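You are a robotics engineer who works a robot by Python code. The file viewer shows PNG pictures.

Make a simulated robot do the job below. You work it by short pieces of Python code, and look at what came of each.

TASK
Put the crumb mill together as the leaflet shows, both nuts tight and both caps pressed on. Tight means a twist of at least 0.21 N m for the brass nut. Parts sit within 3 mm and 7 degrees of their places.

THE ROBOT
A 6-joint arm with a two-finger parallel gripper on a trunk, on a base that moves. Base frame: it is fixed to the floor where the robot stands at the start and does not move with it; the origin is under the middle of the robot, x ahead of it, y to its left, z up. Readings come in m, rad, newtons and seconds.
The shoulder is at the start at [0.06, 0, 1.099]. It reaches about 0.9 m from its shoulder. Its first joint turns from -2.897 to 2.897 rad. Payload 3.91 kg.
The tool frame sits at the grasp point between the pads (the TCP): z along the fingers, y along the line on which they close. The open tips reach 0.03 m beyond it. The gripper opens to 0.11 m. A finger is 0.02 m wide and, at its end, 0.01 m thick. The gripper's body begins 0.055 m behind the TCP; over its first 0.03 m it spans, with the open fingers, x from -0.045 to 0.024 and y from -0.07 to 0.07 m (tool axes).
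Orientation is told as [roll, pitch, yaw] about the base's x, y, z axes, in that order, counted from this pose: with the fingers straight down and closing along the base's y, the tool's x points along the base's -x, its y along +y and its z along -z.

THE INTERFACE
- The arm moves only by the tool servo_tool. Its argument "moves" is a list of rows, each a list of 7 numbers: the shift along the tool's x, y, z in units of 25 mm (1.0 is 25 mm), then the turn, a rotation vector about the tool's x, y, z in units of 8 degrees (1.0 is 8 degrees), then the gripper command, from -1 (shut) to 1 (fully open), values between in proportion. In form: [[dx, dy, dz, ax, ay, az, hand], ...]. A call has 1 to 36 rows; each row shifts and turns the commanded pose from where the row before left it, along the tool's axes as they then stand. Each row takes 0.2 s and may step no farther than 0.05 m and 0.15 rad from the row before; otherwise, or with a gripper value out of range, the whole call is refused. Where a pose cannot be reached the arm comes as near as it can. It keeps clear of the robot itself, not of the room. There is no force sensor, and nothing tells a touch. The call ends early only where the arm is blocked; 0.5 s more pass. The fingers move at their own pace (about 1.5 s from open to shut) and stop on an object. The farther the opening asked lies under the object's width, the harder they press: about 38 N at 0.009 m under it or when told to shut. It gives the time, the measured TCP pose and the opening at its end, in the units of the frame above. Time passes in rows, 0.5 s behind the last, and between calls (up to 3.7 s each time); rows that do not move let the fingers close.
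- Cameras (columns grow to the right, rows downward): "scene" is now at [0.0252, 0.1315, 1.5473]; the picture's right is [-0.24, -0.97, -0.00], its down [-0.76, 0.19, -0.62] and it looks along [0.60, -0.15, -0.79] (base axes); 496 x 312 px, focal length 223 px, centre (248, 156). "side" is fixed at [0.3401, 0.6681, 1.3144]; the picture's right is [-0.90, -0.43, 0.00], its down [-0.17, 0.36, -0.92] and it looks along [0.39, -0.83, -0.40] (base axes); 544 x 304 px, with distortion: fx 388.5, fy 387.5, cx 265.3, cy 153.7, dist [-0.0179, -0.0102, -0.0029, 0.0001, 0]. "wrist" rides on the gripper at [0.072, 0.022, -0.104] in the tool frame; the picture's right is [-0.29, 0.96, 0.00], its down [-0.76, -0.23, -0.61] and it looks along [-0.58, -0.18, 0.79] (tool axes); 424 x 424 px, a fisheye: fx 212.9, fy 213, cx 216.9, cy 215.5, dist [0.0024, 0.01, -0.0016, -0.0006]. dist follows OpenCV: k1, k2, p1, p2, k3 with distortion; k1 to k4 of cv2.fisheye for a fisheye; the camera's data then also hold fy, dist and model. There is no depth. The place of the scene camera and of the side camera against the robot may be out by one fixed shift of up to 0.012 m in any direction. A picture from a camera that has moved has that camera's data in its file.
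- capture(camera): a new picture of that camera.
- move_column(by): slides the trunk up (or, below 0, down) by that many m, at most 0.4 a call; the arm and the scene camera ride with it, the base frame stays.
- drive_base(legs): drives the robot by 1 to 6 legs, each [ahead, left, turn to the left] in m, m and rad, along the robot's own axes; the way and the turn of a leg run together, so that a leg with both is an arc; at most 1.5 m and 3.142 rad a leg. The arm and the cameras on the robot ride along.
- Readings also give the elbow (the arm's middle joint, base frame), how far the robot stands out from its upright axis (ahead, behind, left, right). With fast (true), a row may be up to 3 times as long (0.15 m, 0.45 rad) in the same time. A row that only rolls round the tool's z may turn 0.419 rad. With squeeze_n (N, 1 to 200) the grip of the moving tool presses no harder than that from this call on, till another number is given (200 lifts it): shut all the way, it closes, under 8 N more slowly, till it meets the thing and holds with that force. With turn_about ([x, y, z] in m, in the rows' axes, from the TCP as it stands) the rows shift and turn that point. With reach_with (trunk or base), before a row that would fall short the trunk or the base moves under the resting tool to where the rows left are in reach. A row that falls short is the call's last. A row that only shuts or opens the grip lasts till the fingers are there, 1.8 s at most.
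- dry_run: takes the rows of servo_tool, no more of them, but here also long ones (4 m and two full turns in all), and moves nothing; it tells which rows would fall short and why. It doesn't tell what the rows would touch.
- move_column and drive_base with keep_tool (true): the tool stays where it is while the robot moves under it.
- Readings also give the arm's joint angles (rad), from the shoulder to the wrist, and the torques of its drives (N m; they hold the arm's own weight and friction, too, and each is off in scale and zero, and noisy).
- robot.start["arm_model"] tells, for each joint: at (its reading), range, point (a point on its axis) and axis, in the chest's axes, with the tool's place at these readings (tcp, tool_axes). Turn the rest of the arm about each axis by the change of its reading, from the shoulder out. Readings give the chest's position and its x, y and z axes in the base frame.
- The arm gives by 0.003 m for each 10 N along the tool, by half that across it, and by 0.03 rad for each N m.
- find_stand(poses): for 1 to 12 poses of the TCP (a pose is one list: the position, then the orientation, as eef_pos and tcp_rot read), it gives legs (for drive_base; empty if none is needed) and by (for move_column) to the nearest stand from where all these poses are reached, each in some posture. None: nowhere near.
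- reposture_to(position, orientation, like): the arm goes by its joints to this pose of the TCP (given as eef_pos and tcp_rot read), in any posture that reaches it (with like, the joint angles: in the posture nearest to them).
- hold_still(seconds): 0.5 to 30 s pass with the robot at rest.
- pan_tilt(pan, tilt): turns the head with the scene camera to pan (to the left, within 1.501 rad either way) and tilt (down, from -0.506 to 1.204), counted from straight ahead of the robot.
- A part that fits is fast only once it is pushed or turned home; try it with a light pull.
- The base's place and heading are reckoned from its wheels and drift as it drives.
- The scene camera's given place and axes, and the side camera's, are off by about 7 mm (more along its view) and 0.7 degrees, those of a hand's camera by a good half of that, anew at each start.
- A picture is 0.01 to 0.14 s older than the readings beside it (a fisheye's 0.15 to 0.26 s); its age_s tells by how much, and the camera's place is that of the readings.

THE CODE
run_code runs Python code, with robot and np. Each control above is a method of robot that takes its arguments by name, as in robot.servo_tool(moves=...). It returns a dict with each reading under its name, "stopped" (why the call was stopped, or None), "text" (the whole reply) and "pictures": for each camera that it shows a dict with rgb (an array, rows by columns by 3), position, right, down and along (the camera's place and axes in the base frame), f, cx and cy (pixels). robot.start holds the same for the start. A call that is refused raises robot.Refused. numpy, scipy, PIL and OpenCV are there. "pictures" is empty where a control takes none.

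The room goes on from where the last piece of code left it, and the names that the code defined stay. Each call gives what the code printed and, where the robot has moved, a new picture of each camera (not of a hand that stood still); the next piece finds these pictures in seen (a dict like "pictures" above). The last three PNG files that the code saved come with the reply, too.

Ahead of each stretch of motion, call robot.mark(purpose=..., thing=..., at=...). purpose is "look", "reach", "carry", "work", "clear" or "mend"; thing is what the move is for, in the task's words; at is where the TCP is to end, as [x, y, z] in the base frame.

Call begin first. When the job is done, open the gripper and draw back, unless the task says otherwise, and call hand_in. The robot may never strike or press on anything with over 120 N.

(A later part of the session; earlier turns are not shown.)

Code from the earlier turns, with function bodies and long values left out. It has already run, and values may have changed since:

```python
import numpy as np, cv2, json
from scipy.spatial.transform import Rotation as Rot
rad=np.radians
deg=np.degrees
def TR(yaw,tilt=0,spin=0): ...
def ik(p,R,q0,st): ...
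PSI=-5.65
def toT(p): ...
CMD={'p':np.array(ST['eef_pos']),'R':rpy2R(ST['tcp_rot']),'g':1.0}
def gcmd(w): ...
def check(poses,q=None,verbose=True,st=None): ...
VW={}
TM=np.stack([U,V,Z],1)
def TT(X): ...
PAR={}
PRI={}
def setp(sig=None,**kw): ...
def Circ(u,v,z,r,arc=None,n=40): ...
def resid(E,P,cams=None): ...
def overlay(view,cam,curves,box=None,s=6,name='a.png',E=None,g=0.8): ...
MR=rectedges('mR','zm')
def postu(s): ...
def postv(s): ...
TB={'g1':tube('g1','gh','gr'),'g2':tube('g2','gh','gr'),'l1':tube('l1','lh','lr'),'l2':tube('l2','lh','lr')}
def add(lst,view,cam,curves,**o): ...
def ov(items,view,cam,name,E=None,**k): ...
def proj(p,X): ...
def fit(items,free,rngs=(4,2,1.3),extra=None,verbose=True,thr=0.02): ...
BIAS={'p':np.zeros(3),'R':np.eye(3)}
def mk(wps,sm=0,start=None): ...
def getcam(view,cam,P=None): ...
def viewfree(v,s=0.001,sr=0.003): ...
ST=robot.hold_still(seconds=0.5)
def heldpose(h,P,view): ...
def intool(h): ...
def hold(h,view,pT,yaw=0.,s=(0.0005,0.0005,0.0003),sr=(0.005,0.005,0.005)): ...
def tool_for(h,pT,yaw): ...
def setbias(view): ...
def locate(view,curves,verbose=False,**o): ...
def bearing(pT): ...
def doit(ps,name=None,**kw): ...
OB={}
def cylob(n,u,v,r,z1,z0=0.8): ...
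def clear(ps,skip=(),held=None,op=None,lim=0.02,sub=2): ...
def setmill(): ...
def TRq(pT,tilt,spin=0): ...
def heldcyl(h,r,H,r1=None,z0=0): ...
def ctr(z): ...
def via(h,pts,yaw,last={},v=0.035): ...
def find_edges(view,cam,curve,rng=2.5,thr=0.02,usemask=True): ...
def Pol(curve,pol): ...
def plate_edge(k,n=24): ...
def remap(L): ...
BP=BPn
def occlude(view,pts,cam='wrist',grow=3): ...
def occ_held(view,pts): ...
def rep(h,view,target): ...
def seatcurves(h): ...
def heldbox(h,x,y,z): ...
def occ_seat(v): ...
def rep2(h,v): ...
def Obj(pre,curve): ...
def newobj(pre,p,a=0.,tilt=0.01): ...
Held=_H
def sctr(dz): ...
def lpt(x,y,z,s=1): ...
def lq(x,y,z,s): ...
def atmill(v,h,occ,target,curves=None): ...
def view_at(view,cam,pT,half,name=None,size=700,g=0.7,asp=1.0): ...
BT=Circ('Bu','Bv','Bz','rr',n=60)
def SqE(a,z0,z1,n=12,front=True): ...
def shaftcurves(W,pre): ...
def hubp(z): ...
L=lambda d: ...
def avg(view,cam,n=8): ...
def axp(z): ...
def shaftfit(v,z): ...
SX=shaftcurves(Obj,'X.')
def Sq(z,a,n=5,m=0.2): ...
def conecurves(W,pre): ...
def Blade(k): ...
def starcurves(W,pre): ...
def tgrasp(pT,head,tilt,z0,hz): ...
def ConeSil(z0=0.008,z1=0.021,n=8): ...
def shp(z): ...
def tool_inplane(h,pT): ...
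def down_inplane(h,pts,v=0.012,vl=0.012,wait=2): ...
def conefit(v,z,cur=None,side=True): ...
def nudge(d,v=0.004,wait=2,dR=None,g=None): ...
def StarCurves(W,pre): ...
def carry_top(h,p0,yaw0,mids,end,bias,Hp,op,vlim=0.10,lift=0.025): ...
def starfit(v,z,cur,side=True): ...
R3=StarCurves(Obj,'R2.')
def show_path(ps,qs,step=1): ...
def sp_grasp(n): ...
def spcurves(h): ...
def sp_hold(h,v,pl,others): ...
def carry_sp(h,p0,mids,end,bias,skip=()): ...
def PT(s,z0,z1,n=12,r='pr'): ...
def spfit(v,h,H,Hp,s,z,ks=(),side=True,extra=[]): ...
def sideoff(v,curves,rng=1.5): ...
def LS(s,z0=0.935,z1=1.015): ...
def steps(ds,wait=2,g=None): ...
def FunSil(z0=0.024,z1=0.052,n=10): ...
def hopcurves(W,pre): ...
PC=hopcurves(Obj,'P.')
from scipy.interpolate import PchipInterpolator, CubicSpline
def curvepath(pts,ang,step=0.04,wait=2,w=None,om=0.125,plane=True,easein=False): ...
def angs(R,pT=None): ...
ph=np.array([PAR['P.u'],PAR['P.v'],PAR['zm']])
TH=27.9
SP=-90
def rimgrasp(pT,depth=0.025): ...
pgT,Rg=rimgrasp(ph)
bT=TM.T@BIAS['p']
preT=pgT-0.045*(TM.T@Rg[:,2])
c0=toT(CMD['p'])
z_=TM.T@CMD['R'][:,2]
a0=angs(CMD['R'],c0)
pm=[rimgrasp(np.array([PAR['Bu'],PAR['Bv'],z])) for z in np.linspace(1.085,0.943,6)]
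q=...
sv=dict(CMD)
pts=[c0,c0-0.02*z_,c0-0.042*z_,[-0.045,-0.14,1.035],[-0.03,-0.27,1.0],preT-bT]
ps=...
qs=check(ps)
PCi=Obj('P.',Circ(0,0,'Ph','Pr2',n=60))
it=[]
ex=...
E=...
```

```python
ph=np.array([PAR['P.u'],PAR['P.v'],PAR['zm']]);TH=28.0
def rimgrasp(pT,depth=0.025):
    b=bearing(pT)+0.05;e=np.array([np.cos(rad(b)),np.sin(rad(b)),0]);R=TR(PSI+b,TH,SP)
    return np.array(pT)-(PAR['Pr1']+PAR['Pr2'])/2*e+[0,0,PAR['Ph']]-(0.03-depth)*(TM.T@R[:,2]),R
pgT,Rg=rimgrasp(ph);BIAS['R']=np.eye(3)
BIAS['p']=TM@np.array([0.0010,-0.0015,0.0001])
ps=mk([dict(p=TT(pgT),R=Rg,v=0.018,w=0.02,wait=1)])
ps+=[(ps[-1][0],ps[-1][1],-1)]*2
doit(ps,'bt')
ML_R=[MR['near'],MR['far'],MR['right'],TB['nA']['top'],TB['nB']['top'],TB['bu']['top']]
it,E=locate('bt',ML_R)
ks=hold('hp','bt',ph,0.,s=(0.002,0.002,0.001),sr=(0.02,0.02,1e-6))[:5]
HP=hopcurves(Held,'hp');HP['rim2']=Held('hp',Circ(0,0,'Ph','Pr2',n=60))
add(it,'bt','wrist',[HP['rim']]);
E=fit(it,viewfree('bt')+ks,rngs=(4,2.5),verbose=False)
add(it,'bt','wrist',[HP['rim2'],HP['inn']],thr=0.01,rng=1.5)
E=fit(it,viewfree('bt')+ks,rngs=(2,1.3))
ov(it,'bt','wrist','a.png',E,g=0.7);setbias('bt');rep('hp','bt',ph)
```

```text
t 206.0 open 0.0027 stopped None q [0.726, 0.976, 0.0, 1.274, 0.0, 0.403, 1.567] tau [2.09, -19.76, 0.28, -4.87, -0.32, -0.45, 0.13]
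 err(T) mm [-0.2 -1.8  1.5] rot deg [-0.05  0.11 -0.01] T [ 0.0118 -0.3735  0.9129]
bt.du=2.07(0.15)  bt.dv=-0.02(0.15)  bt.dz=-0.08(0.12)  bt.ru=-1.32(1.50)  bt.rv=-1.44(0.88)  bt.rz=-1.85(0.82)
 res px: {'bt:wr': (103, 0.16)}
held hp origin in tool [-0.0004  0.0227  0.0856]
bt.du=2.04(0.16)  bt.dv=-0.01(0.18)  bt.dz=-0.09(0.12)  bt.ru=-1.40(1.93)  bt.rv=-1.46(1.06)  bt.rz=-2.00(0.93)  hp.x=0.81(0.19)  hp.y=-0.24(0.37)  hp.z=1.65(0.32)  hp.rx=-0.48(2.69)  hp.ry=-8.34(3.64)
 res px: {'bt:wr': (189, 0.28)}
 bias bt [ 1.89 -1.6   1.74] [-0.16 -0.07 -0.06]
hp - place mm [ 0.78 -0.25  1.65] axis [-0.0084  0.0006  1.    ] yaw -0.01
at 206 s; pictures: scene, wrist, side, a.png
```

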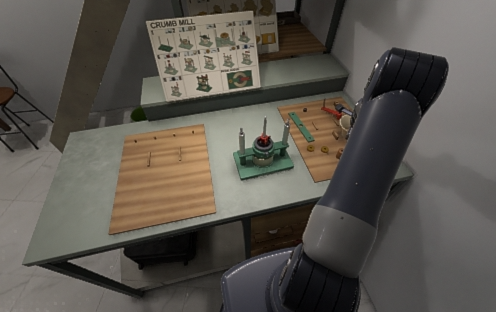

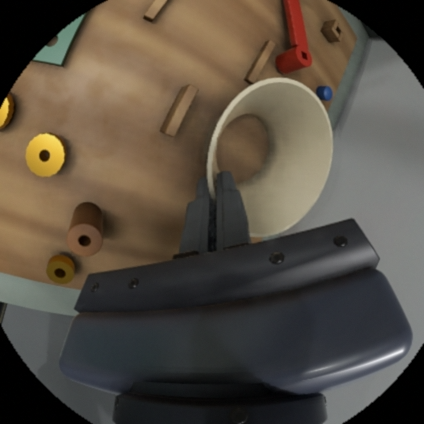

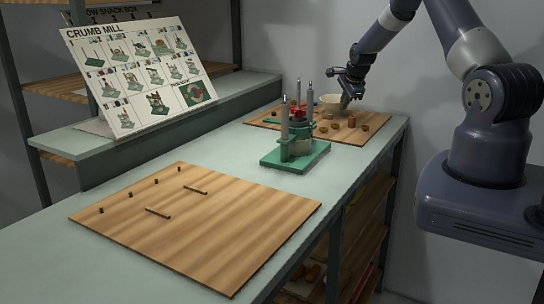

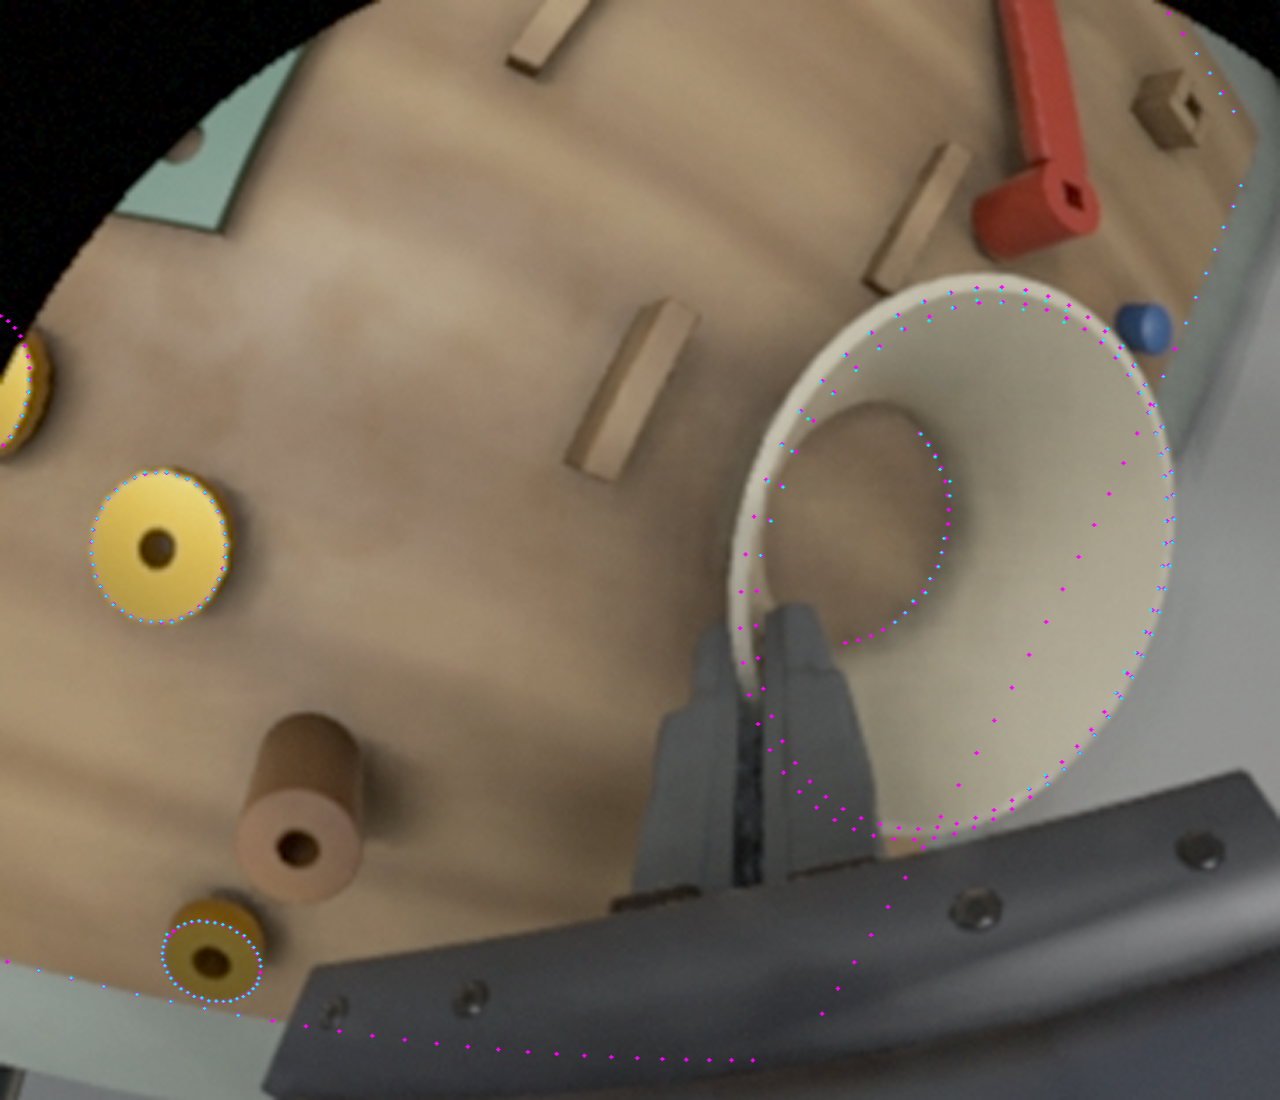

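```python
ks=hold('hp','bt',ph,0.,s=(0.004,0.004,0.002),sr=(0.03,0.03,1e-6))[:5]
HPo=Held('hp',Pol(Circ(0,0,'Ph','Pr1',n=90),-1));HPi=Held('hp',Pol(Circ(0,0,'Ph','Pr2',n=90),1))
cam=getcam('bt','wrist');X,t=HPo(PAR,cam);pp=proj(cam,TT(X));qq=proj(cam,TT(X+1e-4*t));tg=qq-pp;nm=np.c_[-tg[:,1],tg[:,0]];print('normal outward?',np.mean(np.sum(nm*(pp-pp.mean(0)),1)>0))
it=[];add(it,'bt','wrist',ML_R);add(it,'bt','wrist',[HPo],thr=0.03)
E=fit(it,viewfree('bt')+ks,rngs=(7,4,2),verbose=True)
add(it,'bt','wrist',[HPi,HP['inn']],thr=0.01,rng=1.5)
E=fit(it,viewfree('bt')+ks,rngs=(2,1.3))
overlay('bt','wrist',[HPo,HPi,HP['inn']],name='a.png',E=E,g=0.7);setbias('bt');rep('hp','bt',ph);print(intool('hp'))
```

```text
held hp origin in tool [-0.0004  0.0228  0.0856]
normal outward? 1.0
bt.du=2.03(0.23)  bt.dv=-0.02(0.22)  bt.dz=-0.15(0.17)  bt.ru=-1.00(2.20)  bt.rv=-1.56(1.31)  bt.rz=-1.80(1.26)  hp.x=1.30(0.65)  hp.y=0.44(1.20)  hp.z=1.75(0.89)  hp.rx=-26.17(9.66)  hp.ry=7.58(7.21)
 res px: {'bt:wr': (168, 0.14)}
bt.du=2.04(0.16)  bt.dv=-0.01(0.18)  bt.dz=-0.09(0.12)  bt.ru=-1.40(1.93)  bt.rv=-1.46(1.06)  bt.rz=-2.00(0.93)  hp.x=1.08(0.19)  hp.y=0.68(0.33)  hp.z=1.88(0.29)  hp.rx=-23.37(2.55)  hp.ry=9.52(3.00)
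 res px: {'bt:wr': (239, 0.18)}
 bias bt [ 1.89 -1.6   1.74] [-0.16 -0.07 -0.06]
hp - place mm [1.08 0.68 1.88] axis [0.0095 0.0234 0.9997] yaw -0.01
(array([0.0008, 0.024 , 0.0841]), array([[ 0.6656,  0.746 ,  0.0225],
       [ 0.6539, -0.5974,  0.4643],
       [ 0.3598, -0.2943, -0.8854]]))
at 206 s; pictures: a.png
```

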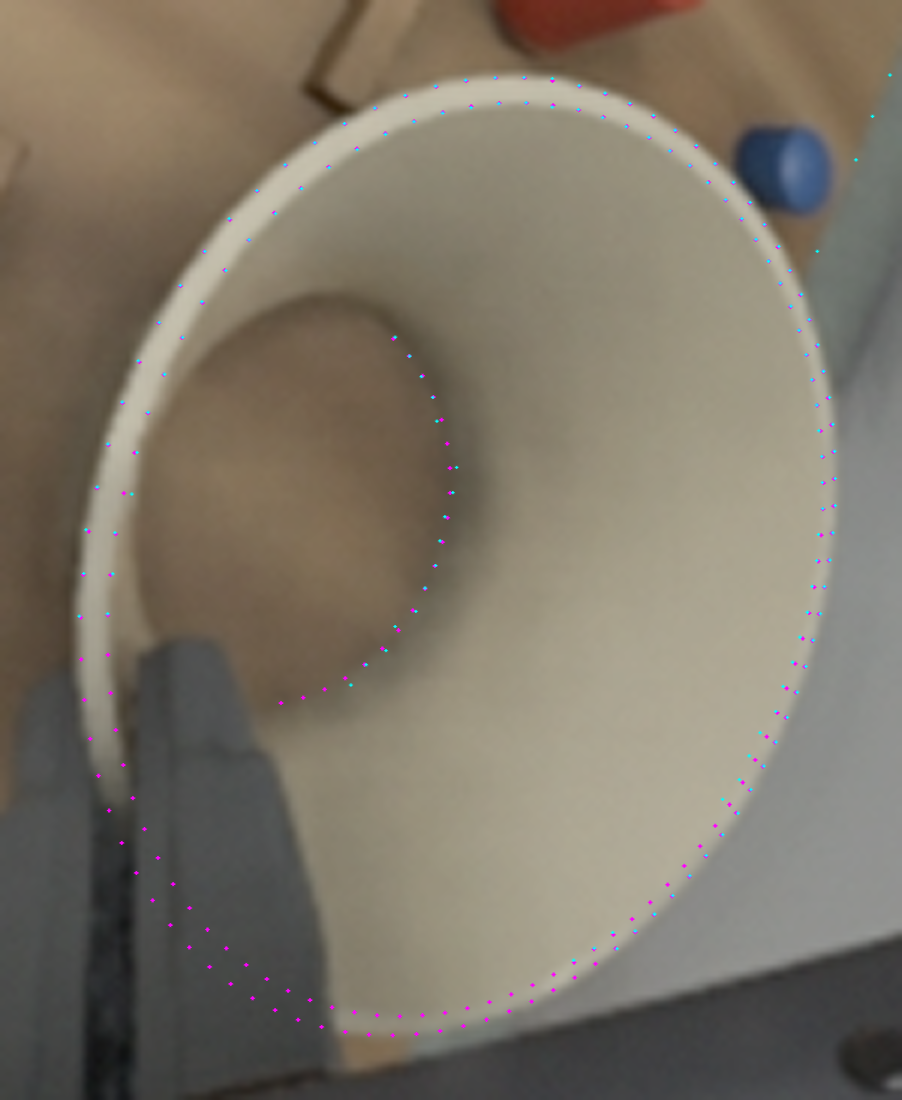

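```python
OB.pop('hopper',None)
po,Ro=intool('hp');aa_=np.linspace(0,2*np.pi,40,endpoint=False)
HPp=po+np.concatenate([np.c_[r*np.cos(aa_),r*np.sin(aa_),z+0*aa_] for z,r in [(0,0.034),(0,0.037),(0.008,0.034),(0.016,0.037),(0.016,0.034),(0.027,0.043),(0.038,0.049),(0.049,0.0545),(0.059,0.0603)]])@Ro.T
def Bp(z): return np.array([PAR['Bu'],PAR['Bv'],z])
def objpath(h,pts,yaws,step=0.04,wait=2,om=0.125,biases=None,first=0.5,ramp1=(0.7,0.35)):
    "smooth path of the held thing's origin through pts (T frame), upright"
    pts=np.array(pts,float);d=np.r_[0,np.cumsum(np.maximum(np.linalg.norm(np.diff(pts,axis=0),axis=1),1e-4))]
    P0,R0_=zip(*[tool_for(h,p,rad(y)) for p,y in zip(pts,yaws)])
    b1=BIAS['p'];B=np.array([b1]*len(pts)) if biases is None else np.array(biases)
    f=PchipInterpolator(d,pts);fy=PchipInterpolator(d,yaws);fb=PchipInterpolator(d,B)
    def pose(s):
        p,R=tool_for(h,f(s),rad(float(fy(s))));return p-fb(s),BIAS['R'].T@R
    p00,R00=pose(0);dp=CMD['p']-p00;dr=Rot.from_matrix(CMD['R']@R00.T).as_rotvec()
    def pose2(s):
        p,R=pose(s);k=np.clip(1-(s-d[1]*0.5)/(d[min(2,len(d)-1)]-d[1]*0.5+1e-9),0,1);return p+dp*k,Rot.from_rotvec(dr*k).as_matrix()@R
    s=np.linspace(0,d[-1],500);Q=[pose2(x) for x in s]
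    stp=np.interp(s,d,step) if np.ndim(step) else step+0*s
    dl=np.array([np.linalg.norm(b[0]-a[0]) for a,b in zip(Q,Q[1:])])/stp[1:];da=np.array([Rot.from_matrix(b[1]@a[1].T).magnitude() for a,b in zip(Q,Q[1:])])/om
    c=np.r_[0,np.cumsum(np.maximum(dl,da))];tot=c[-1];n=max(int(np.ceil(tot-first-sum(ramp1))),0)
    v=np.array([first]+[1.]*n+list(ramp1));cs=np.cumsum(v)/v.sum()*tot
    out=[pose2(np.interp(x,c,s))+(CMD['g'],) for x in cs];return out+[out[-1]]*wait
p0_,_=heldpose('hp',PAR,'bt');b0=BIAS['p'].copy();b1=TM@np.array([0.0002,-0.0015,0.001])
BIAS.update(p=b1,R=Rot.from_rotvec(TM@rad(np.array([-0.15,0.1,0.05]))).as_matrix())
pts=[p0_,p0_+[0,0,0.03],[0.048,-0.30,0.975],[0.025,-0.135,1.075],[0.016,-0.04,1.094],Bp(1.075),Bp(1.0),Bp(0.966)]
ps=objpath('hp',pts,[0,0,7.5,21,31.5,35.7,35.7,35.7],step=[0.02,0.03,0.04,0.04,0.03,0.022,0.022,0.015],biases=[b0,b0]+[b1]*6)
qs=check(ps);clear(ps,held=HPp,op=0.003);show_path(ps,qs,3)
```

```text
rows 23 worst ik err 0.0000 q end [0.11 0.31 0.   1.98 0.07 0.37 1.51] min [ 0.11  0.1   0.    1.27 -0.    0.37  1.51] max [0.72 0.95 0.   1.98 0.07 0.79 1.58] max dq 0.09
 clear mm: {'held-table': (6.8, 0), 'held-burr': (9.0, 20), 'held-lspL': (9.1, 20), 'held-star': (9.6, 18), 'held-lspR': (11.4, 20), 'held-postL': (14.5, 18), 'held-shaft': (15.3, 13), 'held-cone': (17.2, 20), 'held-postR': (17.2, 18)}
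0 [ 0.012  -0.3717  0.9222] head -41.7 tilt 28.0 bear -41.7 [ 0.72  0.95  0.    1.28 -0.    0.42  1.58] 0
3 [ 0.006  -0.3286  0.997 ] head -37.2 tilt 27.8 bear -39.0 [0.68 0.75 0.   1.38 0.03 0.52 1.54] 0
6 [-0.0089 -0.2359  1.0613] head -29.1 tilt 27.7 bear -32.1 [0.57 0.5  0.   1.57 0.05 0.58 1.53] 0
9 [-0.0281 -0.1394  1.1271] head -20.5 tilt 27.7 bear -23.2 [0.41 0.26 0.   1.68 0.04 0.72 1.55] 0
12 [-0.0433 -0.0372  1.1561] head -8.5 tilt 27.8 bear -11.0 [0.2  0.11 0.   1.76 0.03 0.79 1.55] 0
15 [-0.046  -0.0001  1.1092] head -3.3 tilt 27.8 bear -6.0 [0.11 0.15 0.   1.87 0.04 0.64 1.54] 0
18 [-0.046  -0.0001  1.0456] head -3.3 tilt 27.8 bear -6.0 [0.11 0.27 0.   1.96 0.06 0.42 1.52] 0
21 [-0.046  -0.0001  1.0283] head -3.3 tilt 27.8 bear -6.0 [0.11 0.31 0.   1.98 0.07 0.37 1.51] 0
22 [-0.046  -0.0001  1.0283] head -3.3 tilt 27.8 bear -6.0 [0.11 0.31 0.   1.98 0.07 0.37 1.51] 0
at 206 s; pictures: none, as the robot has not moved
```

```python
robot.mark(purpose='carry',thing='hopper',at=[float(x) for x in tool_for('hp',Bp(0.943),rad(35.7))[0]])
doit(ps,'bu')
overlay('bu','wrist',[HPo,HP['inn'],HP['bot'],BT,LS(1),LS(-1),SX['rnd']]+L(BP),name='a.png',box=(0,0,424,300),s=3.3,g=0.7);view_at('bu','side',Bp(0.97),0.08,'b.png');
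```

```text
t 211.5 open 0.0023 stopped None q [0.119, 0.311, 0.0, 1.986, 0.082, 0.363, 1.492] tau [2.45, -10.11, 0.19, -6.47, -0.2, -0.71, 0.16]
 err(T) mm [-0.2 -1.6 -0.6] rot deg [-0.    0.09 -0.02] T [-0.0462 -0.0018  1.0277]
at 211 s; pictures: scene, wrist, side, a.png, b.png
```

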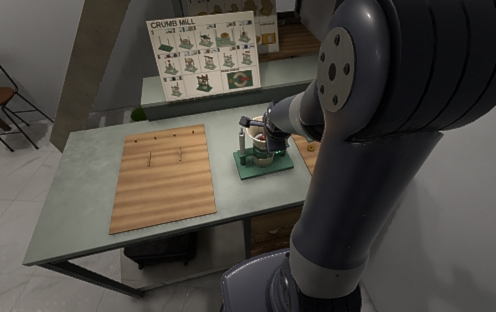

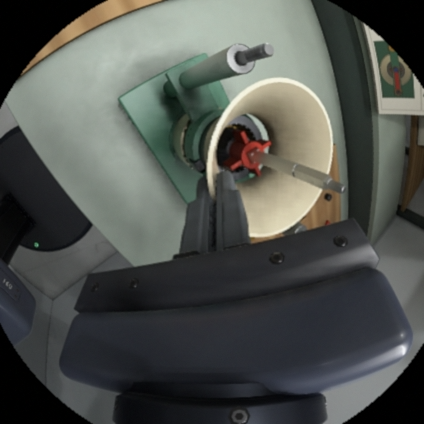

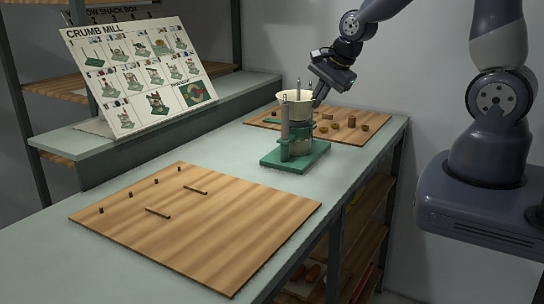

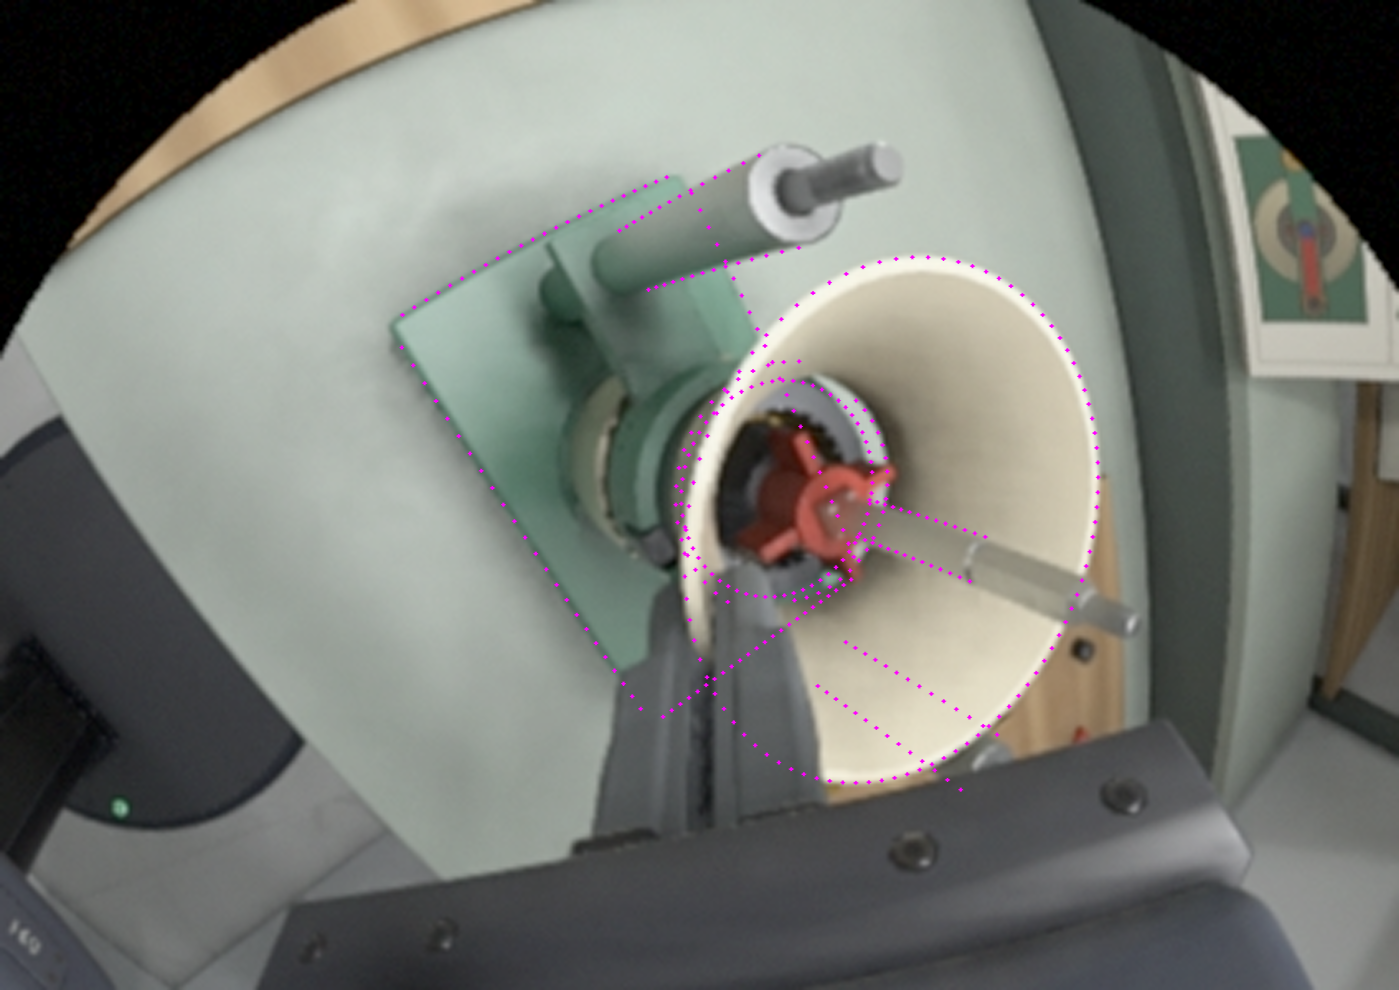

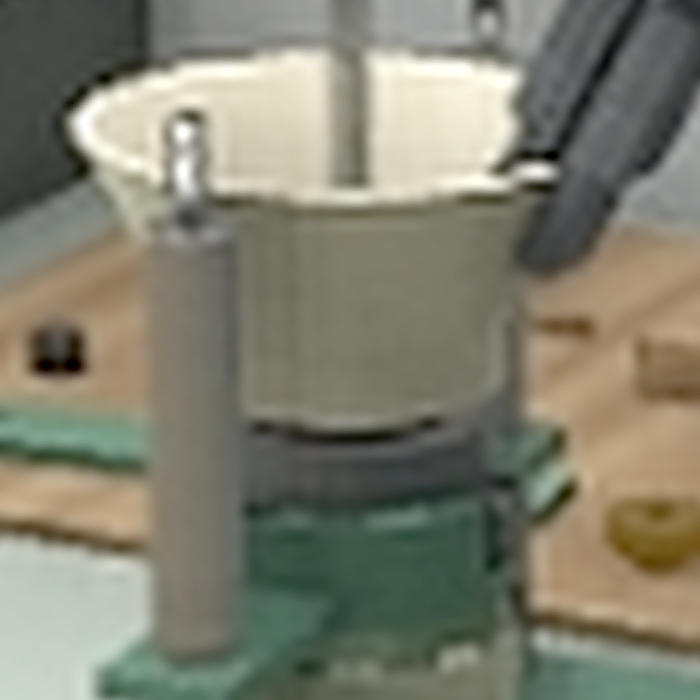

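```python
def LT(s): return Circ(postu(s),postv(s),0.925+PAR['lh'],'lr')
def PTop(s): return Circ(postu(s),postv(s),'zp','ptr',n=20)
setp(0.0005,ptr=0.003)
BTa=Circ('Bu','Bv','Bz','rr',(-15,75));HPin=Held('hp',Circ(0,0,0,'Pi',(-15-35.7,70-35.7)))
HPin2=Held('hp',Circ(0,0,0,'Pi',(-125-35.7,-70-35.7),n=20))
HPb=Held('hp',Circ(0,0,0,'Pr0',(110-35.7,185-35.7)))
it=[];add(it,'bu','wrist',[BP['left'],BP['near'],LS(1),LT(1),PT(1,1.024,1.042,6),SX['rnd'],SX['sq2'],R3['top']])
add(it,'bu','wrist',[HPo,HPi],thr=0.02)
E=fit(it,viewfree('bu',0.002,0.003)+ks,rngs=(3,2,1.3))
overlay('bu','wrist',[BTa,HPin,HPin2,HPb,R3['top'],BT,Circ('S.u','S.v',0.943,'sro')],name='a.png',box=(180,95,285,195),s=11,g=0.7);rep('hp','bu',Bp(0.966))
overlay('bu','side',[HP['rim'],HP['bot'],HP['col'],HP['sil'],BT],name='b.png');
```

```text
bu.du=1.28(0.08)  bu.dv=-0.77(0.12)  bu.dz=-0.49(0.28)  bu.ru=-0.10(0.70)  bu.rv=-1.46(2.02)  bu.rz=5.11(1.76)  hp.x=1.29(0.34)  hp.y=0.66(0.69)  hp.z=1.63(0.49)  hp.rx=-22.83(5.58)  hp.ry=7.37(3.67)
 res px: {'bu:wr': (303, 0.28)}
hp - place mm [ 1.18  1.27 -0.76] axis [-0.0036 -0.0041  1.    ] yaw 35.81
at 211 s; pictures: a.png, b.png
```

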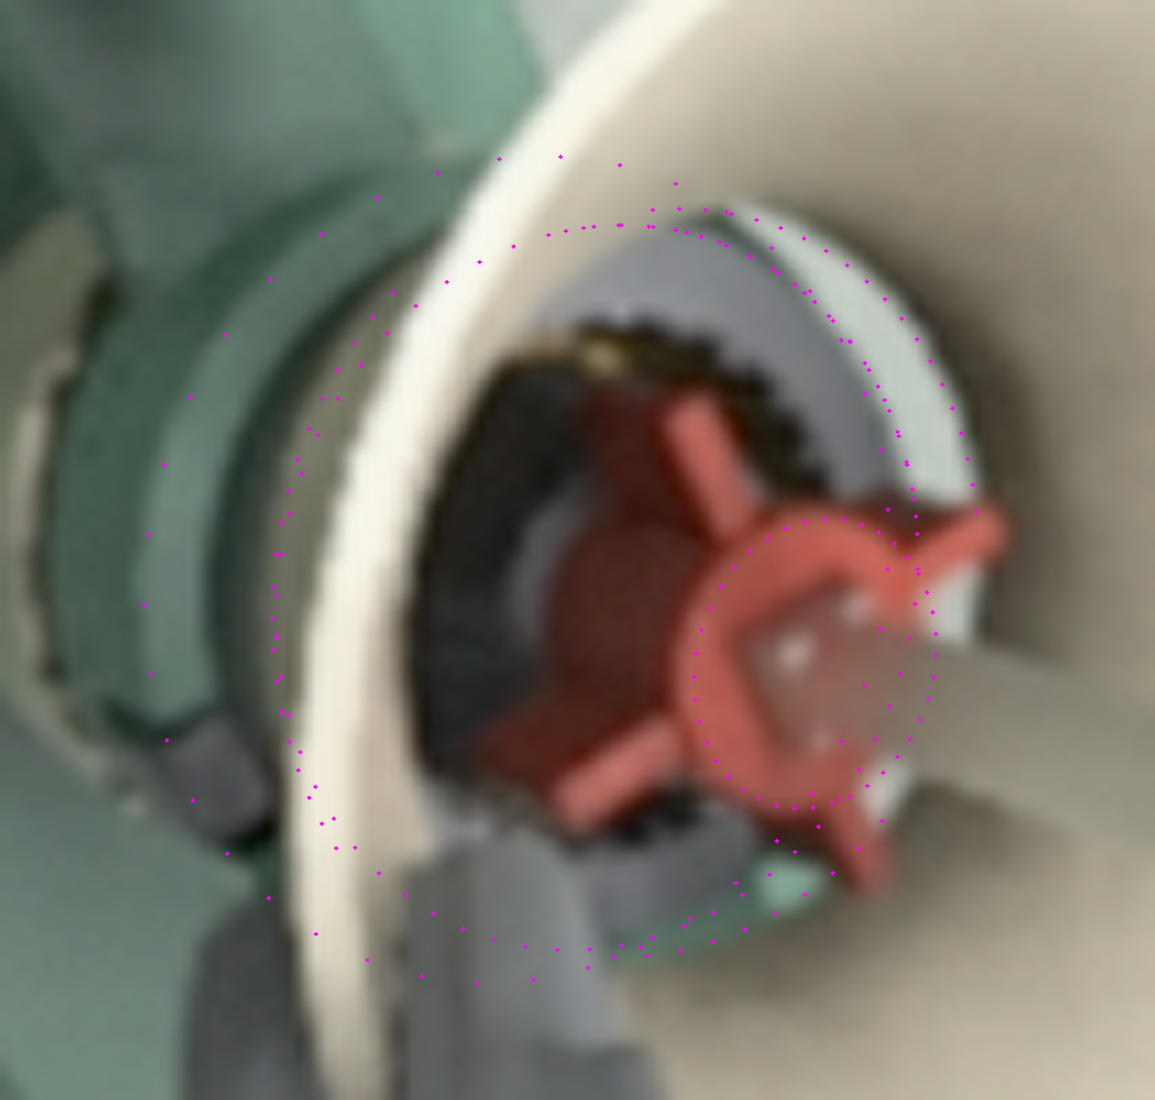

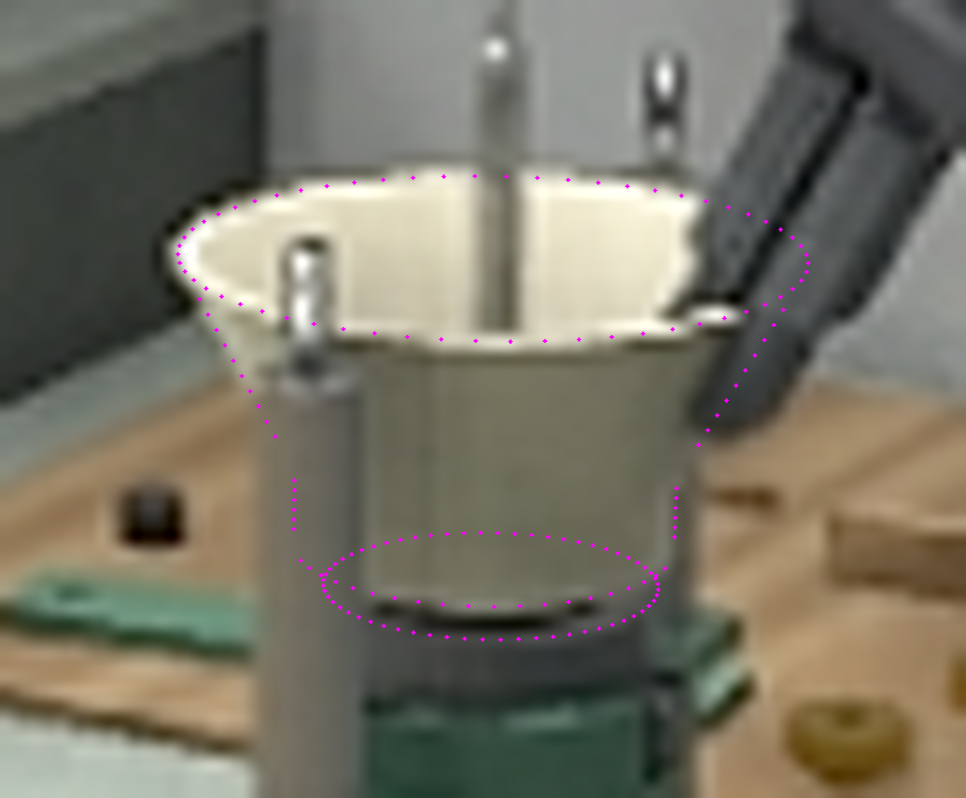

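```python
BTa=Circ('Bu','Bv','Bz','rr',(-22,40),n=30);HPin=Held('hp',Circ(0,0,0,'Pi',(-15-35.7,50-35.7)))
HPb=Held('hp',Circ(0,0,0,'Pr0',(112-35.7,170-35.7)))
SRa=Circ('S.u','S.v',0.943,'sro',(105,170))
PRI['Ph']=(0.0595,0.0007);PRI['Pi']=(0.0338,0.0005);PRI['Pr0']=(0.037,0.0003);PRI['Pr1']=(0.060,0.0003)
it=[];add(it,'bu','wrist',[BP['left'],BP['near'],LS(1),LT(1),PT(1,1.024,1.042,6),SX['rnd'],SX['sq2'],R3['top'],SRa])
add(it,'bu','wrist',[BTa,HPin,HPin2,HPb],w=1.5,thr=0.01)
add(it,'bu','wrist',[HPo,HPi],thr=0.02);add(it,'bu','side',[HP['far'],HP['bot']],w=0.7)
E=fit(it,viewfree('bu',0.002,0.003)+ks+['Pi','Ph','Pr0','Pr1','Pr2'],rngs=(2,1.5,1.2))
overlay('bu','wrist',[BTa,HPin,HPin2,HPb,R3['top'],SRa],name='a.png',box=(180,95,285,195),s=11,g=0.7,E=E);rep('hp','bu',Bp(0.966));setbias('bu')
```

```text
bu.du=1.33(0.07)  bu.dv=-0.82(0.11)  bu.dz=-0.53(0.24)  bu.ru=-0.24(0.64)  bu.rv=-2.04(1.26)  bu.rz=5.33(1.57)  hp.x=1.05(0.12)  hp.y=1.18(0.30)  hp.z=0.91(0.43)  hp.rx=-22.89(3.07)  hp.ry=10.82(2.24)  Pi=33.61(0.17)  Ph=59.98(0.30)  Pr0=37.05(0.17)  Pr1=60.10(0.22)  Pr2=57.01(0.22)
 res px: {'bu:wr': (376, 0.21), 'bu:si': (49, 0.22)}
hp - place mm [ 0.77  1.53 -1.48] axis [-0.0014 -0.0019  1.    ] yaw 35.83
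 bias bu [ 1.11 -0.67  0.33] [-0.02 -0.06  0.18]
at 211 s; pictures: a.png
```

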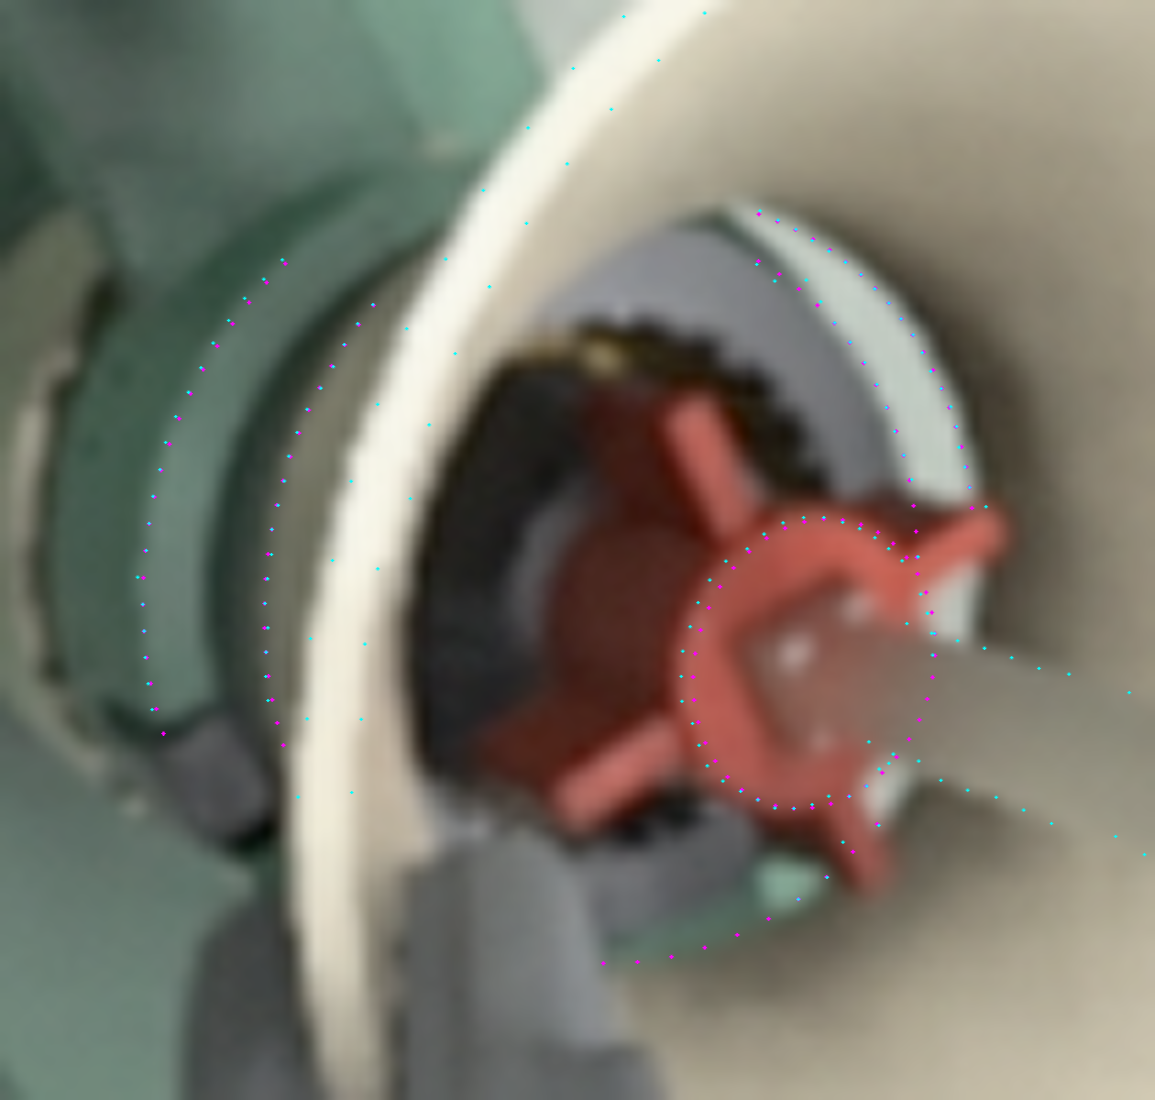

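```python
doit(steps([(-0.3,-0.5,-2),(-0.6,-0.95,-4.3),(-0.6,-0.95,-5.5)]),'bv')
def hopfit(v,z,extra=[BTa,HPin]):
    it=[];add(it,v,'wrist',[BP['left'],BP['near'],LS(1),LT(1),PT(1,1.024,1.042,6),SX['rnd'],SX['sq2'],R3['top'],SRa])
    E=fit(it,viewfree(v,0.002,0.003),rngs=(3,2),verbose=False)
    add(it,v,'wrist',extra+[HPb],w=1.5,thr=0.01,rng=1.0)
    add(it,v,'wrist',[HPo,HPi],thr=0.02)
    E=fit(it,viewfree(v,0.001,0.003),rngs=(1.5,1.2))
    print('rim res',[round(float(np.median(np.abs(r))),2) for r in resid(E[-2:],PAR)])
    overlay(v,'wrist',[BTa,HPin,HPin2,HPb,R3['top'],SRa,HPo],name='a.png',box=(180,75,340,240),s=7,g=0.7,E=E);rep('hp',v,Bp(z));setbias(v)
hopfit('bv',0.959,[])
```

```text
t 212.6 open 0.0023 stopped None q [0.126, 0.321, 0.0, 1.993, 0.094, 0.344, 1.477] tau [1.94, -9.82, 0.01, -5.97, -0.31, -0.7, 0.2]
 err(T) mm [-0.9 -2.4  0.3] rot deg [-0.    0.09 -0.02] T [-0.0475 -0.0035  1.0231]
bv.du=1.94(0.07)  bv.dv=-0.04(0.11)  bv.dz=0.96(0.25)  bv.ru=-0.47(0.65)  bv.rv=-3.11(1.60)  bv.rz=4.55(1.65)
 res px: {'bv:wr': (339, 0.2)}
rim res [0.1, 0.11]
hp - place mm [-0.02 -0.49  0.72] axis [-0.004  -0.0014  1.    ] yaw 35.87
 bias bv [ 0.75 -1.74  0.86] [-0.05 -0.2   0.22]
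at 213 s; pictures: scene, wrist, side, a.png
```

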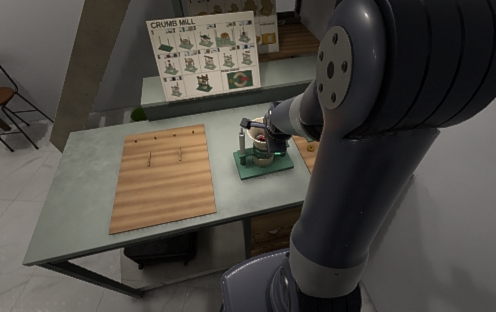

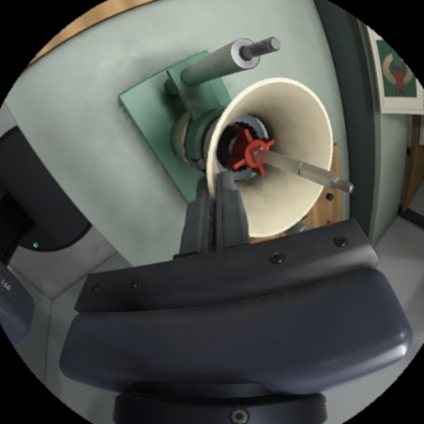

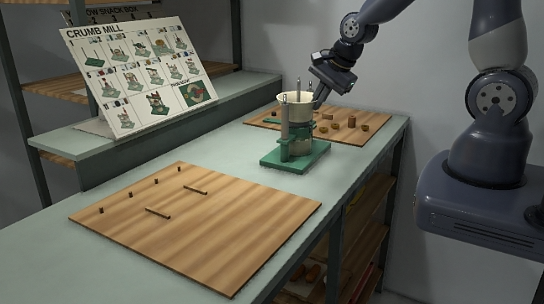

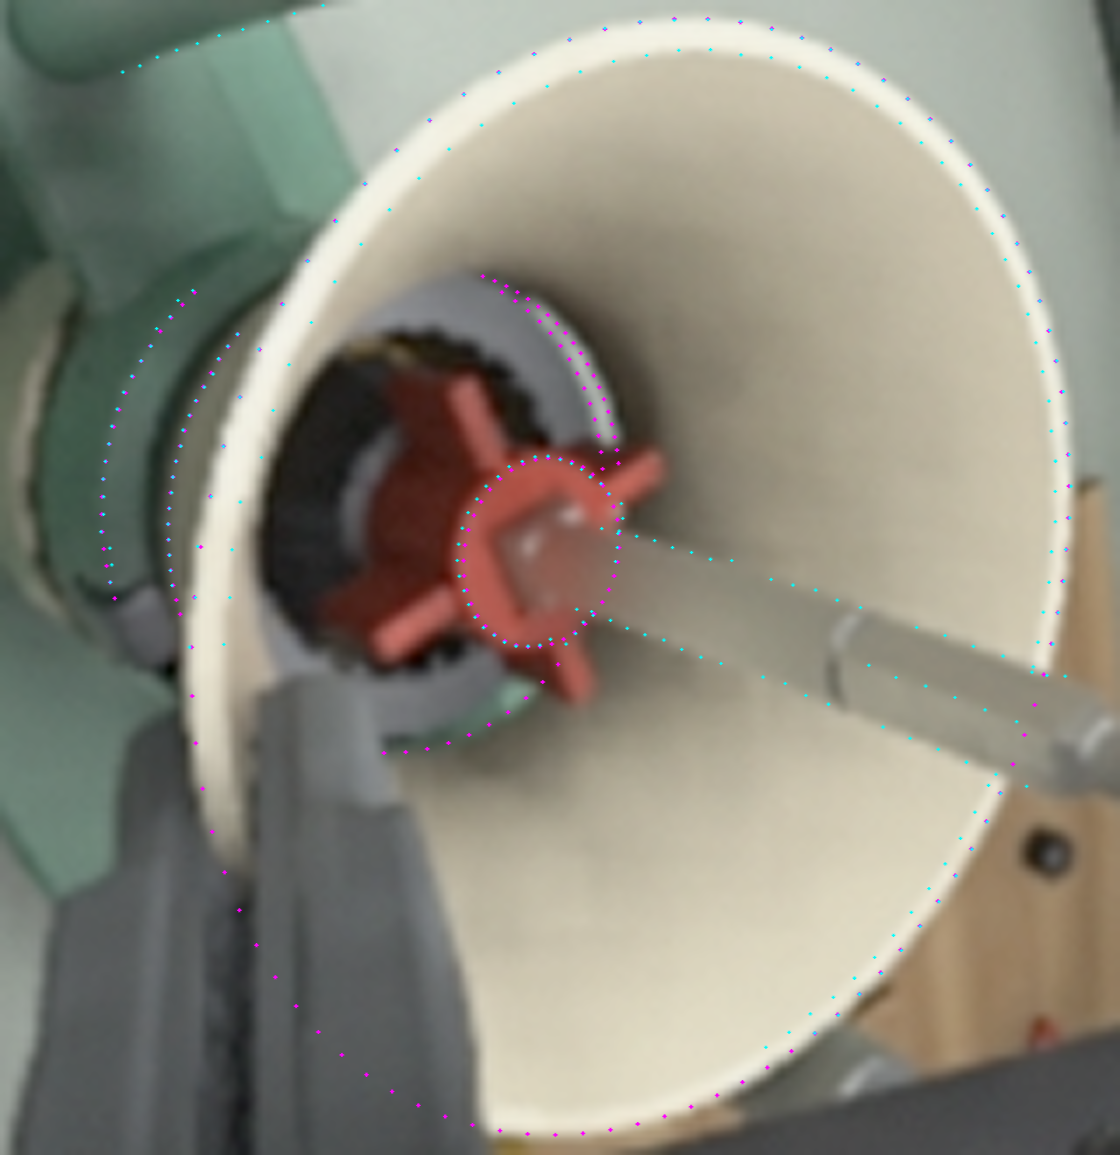

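```python
doit(steps([(0,0,-2),(0,0,-4.5),(0,0,-6.5),(0,0,-7.5)]),'bw')
hopfit('bw',0.952,[])
```

```text
t 213.9 open 0.0023 stopped None q [0.126, 0.34, 0.0, 2.002, 0.103, 0.316, 1.466] tau [2.0, -10.65, 0.31, -5.79, -0.27, -0.68, 0.24]
 err(T) mm [-1.6 -2.3 -0.2] rot deg [-0.    0.09 -0.02] T [-0.0482 -0.0034  1.0151]
bw.du=2.59(0.07)  bw.dv=-0.87(0.11)  bw.dz=-0.34(0.24)  bw.ru=-1.00(0.63)  bw.rv=-2.47(1.59)  bw.rz=4.79(1.66)
 res px: {'bw:wr': (338, 0.2)}
rim res [0.09, 0.11]
hp - place mm [-0.23 -0.37 -0.67] axis [-0.002  -0.0016  1.    ] yaw 35.8
 bias bw [ 0.67 -1.57  0.09] [-0.04 -0.09  0.15]
at 214 s; pictures: scene, wrist, side, a.png
```

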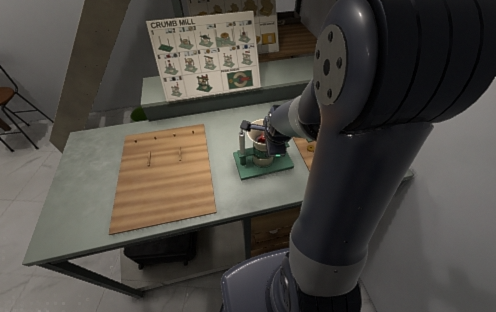

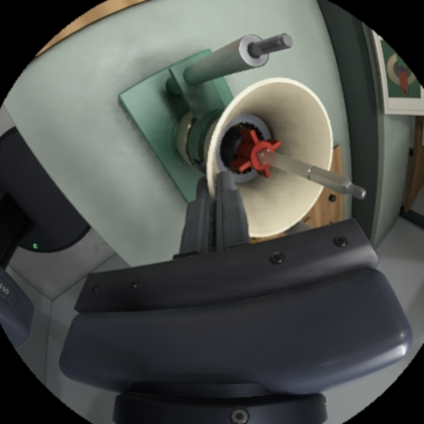

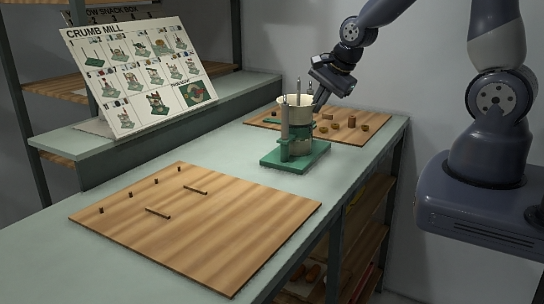

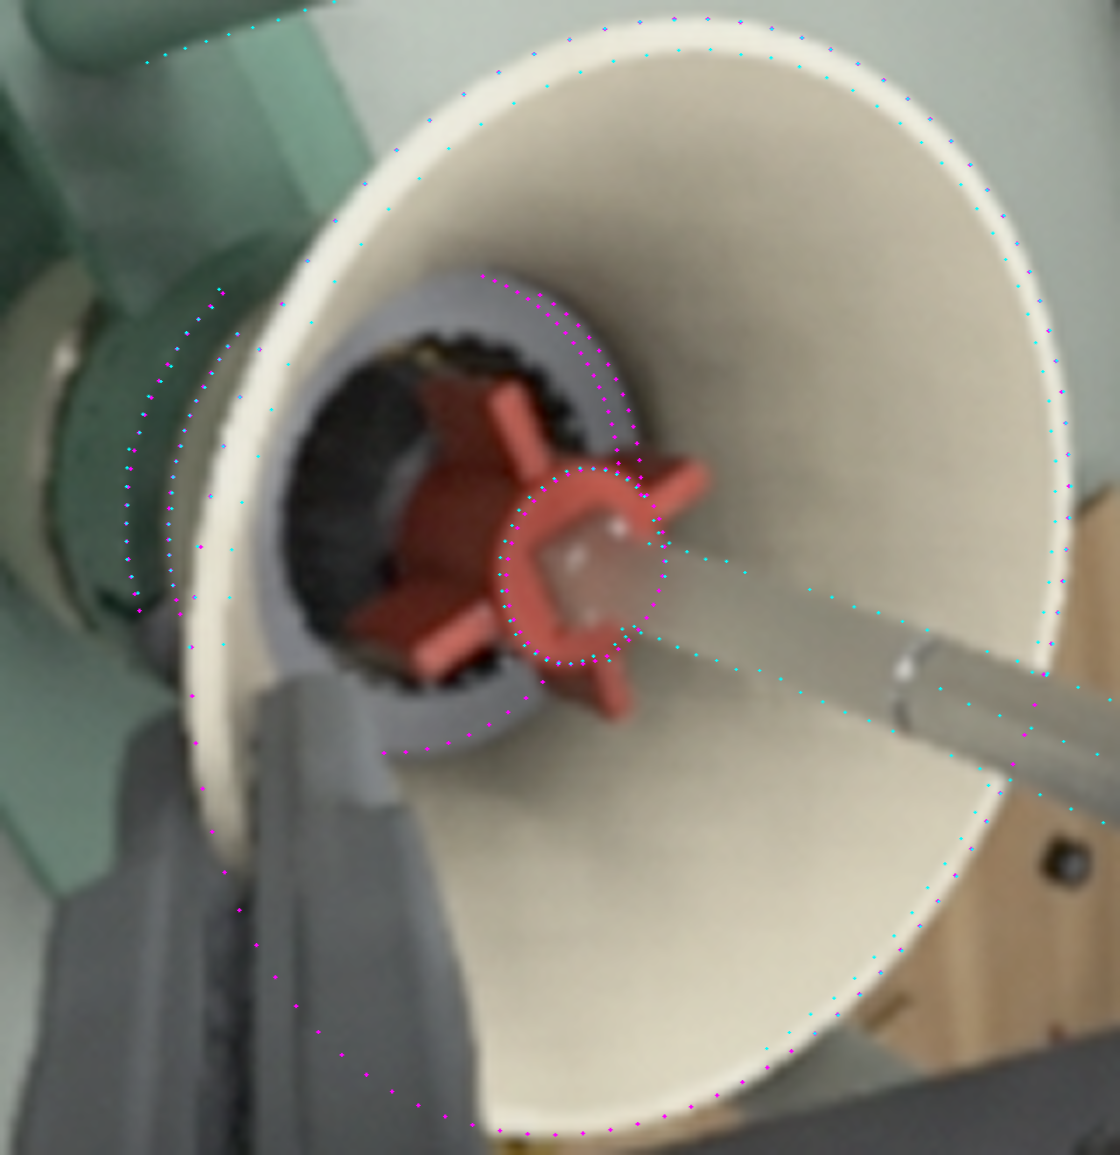

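```python
ps=steps([(0,0,-2.5),(0,0,-5.3),(0,0,-7.2),(0,0,-8.0)],wait=1)
ps+=[(ps[-1][0],ps[-1][1],gcmd(0.017))]*3
doit(ps,'bx')
it,E=locate('bx',[BP['left'],BP['near'],LS(1),LT(1),PT(1,1.024,1.042,6),SX['rnd'],SX['sq2'],R3['top'],SRa]);setbias('bx');rep('hp','bx',Bp(0.943))
kk=newobj('P2.',Bp(0.943),0.)
P2o=Obj('P2.',Pol(Circ(0,0,'Ph','Pr1',n=90),-1));P2i=Obj('P2.',Pol(Circ(0,0,'Ph','Pr2',n=90),1))
it=[];add(it,'bx','wrist',[P2o,P2i]);add(it,'bx','side',[Obj('P2.',Circ(0,0,'Ph','Pr1','far',n=60))]);E=fit(it,['P2.u','P2.v','P2.z','P2.rx','P2.ry'],rngs=(3,2,1.3))
ov(it,'bx','wrist','a.png',E)
```

```text
t 215.8 open 0.0178 stopped None q [0.126, 0.36, 0.0, 2.009, 0.11, 0.291, 1.459] tau [2.11, -9.75, 0.31, -5.1, -0.34, -0.69, 0.21]
 err(T) mm [-1.1 -1.8  0.2] rot deg [-0.    0.09 -0.02] T [-0.0477 -0.0028  1.0075]
bx.du=1.62(0.07)  bx.dv=-0.47(0.09)  bx.dz=0.93(0.20)  bx.ru=-0.73(0.60)  bx.rv=-3.28(1.33)  bx.rz=2.95(1.39)
 res px: {'bx:wr': (189, 0.29)}
 bias bx [ 0.6  -1.55  1.04] [-0.02 -0.09  0.09]
hp - place mm [-0.31 -0.4   1.27] axis [-0.002  -0.0019  1.    ] yaw 35.74
P2.u=14.47(0.43)  P2.v=-5.98(0.28)  P2.z=942.37(0.33)  P2.rx=2.47(3.57)  P2.ry=-3.27(3.53)
 res px: {'bx:wr': (131, 0.14), 'bx:si': (30, 0.18)}
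at 216 s; pictures: scene, wrist, side, a.png
```

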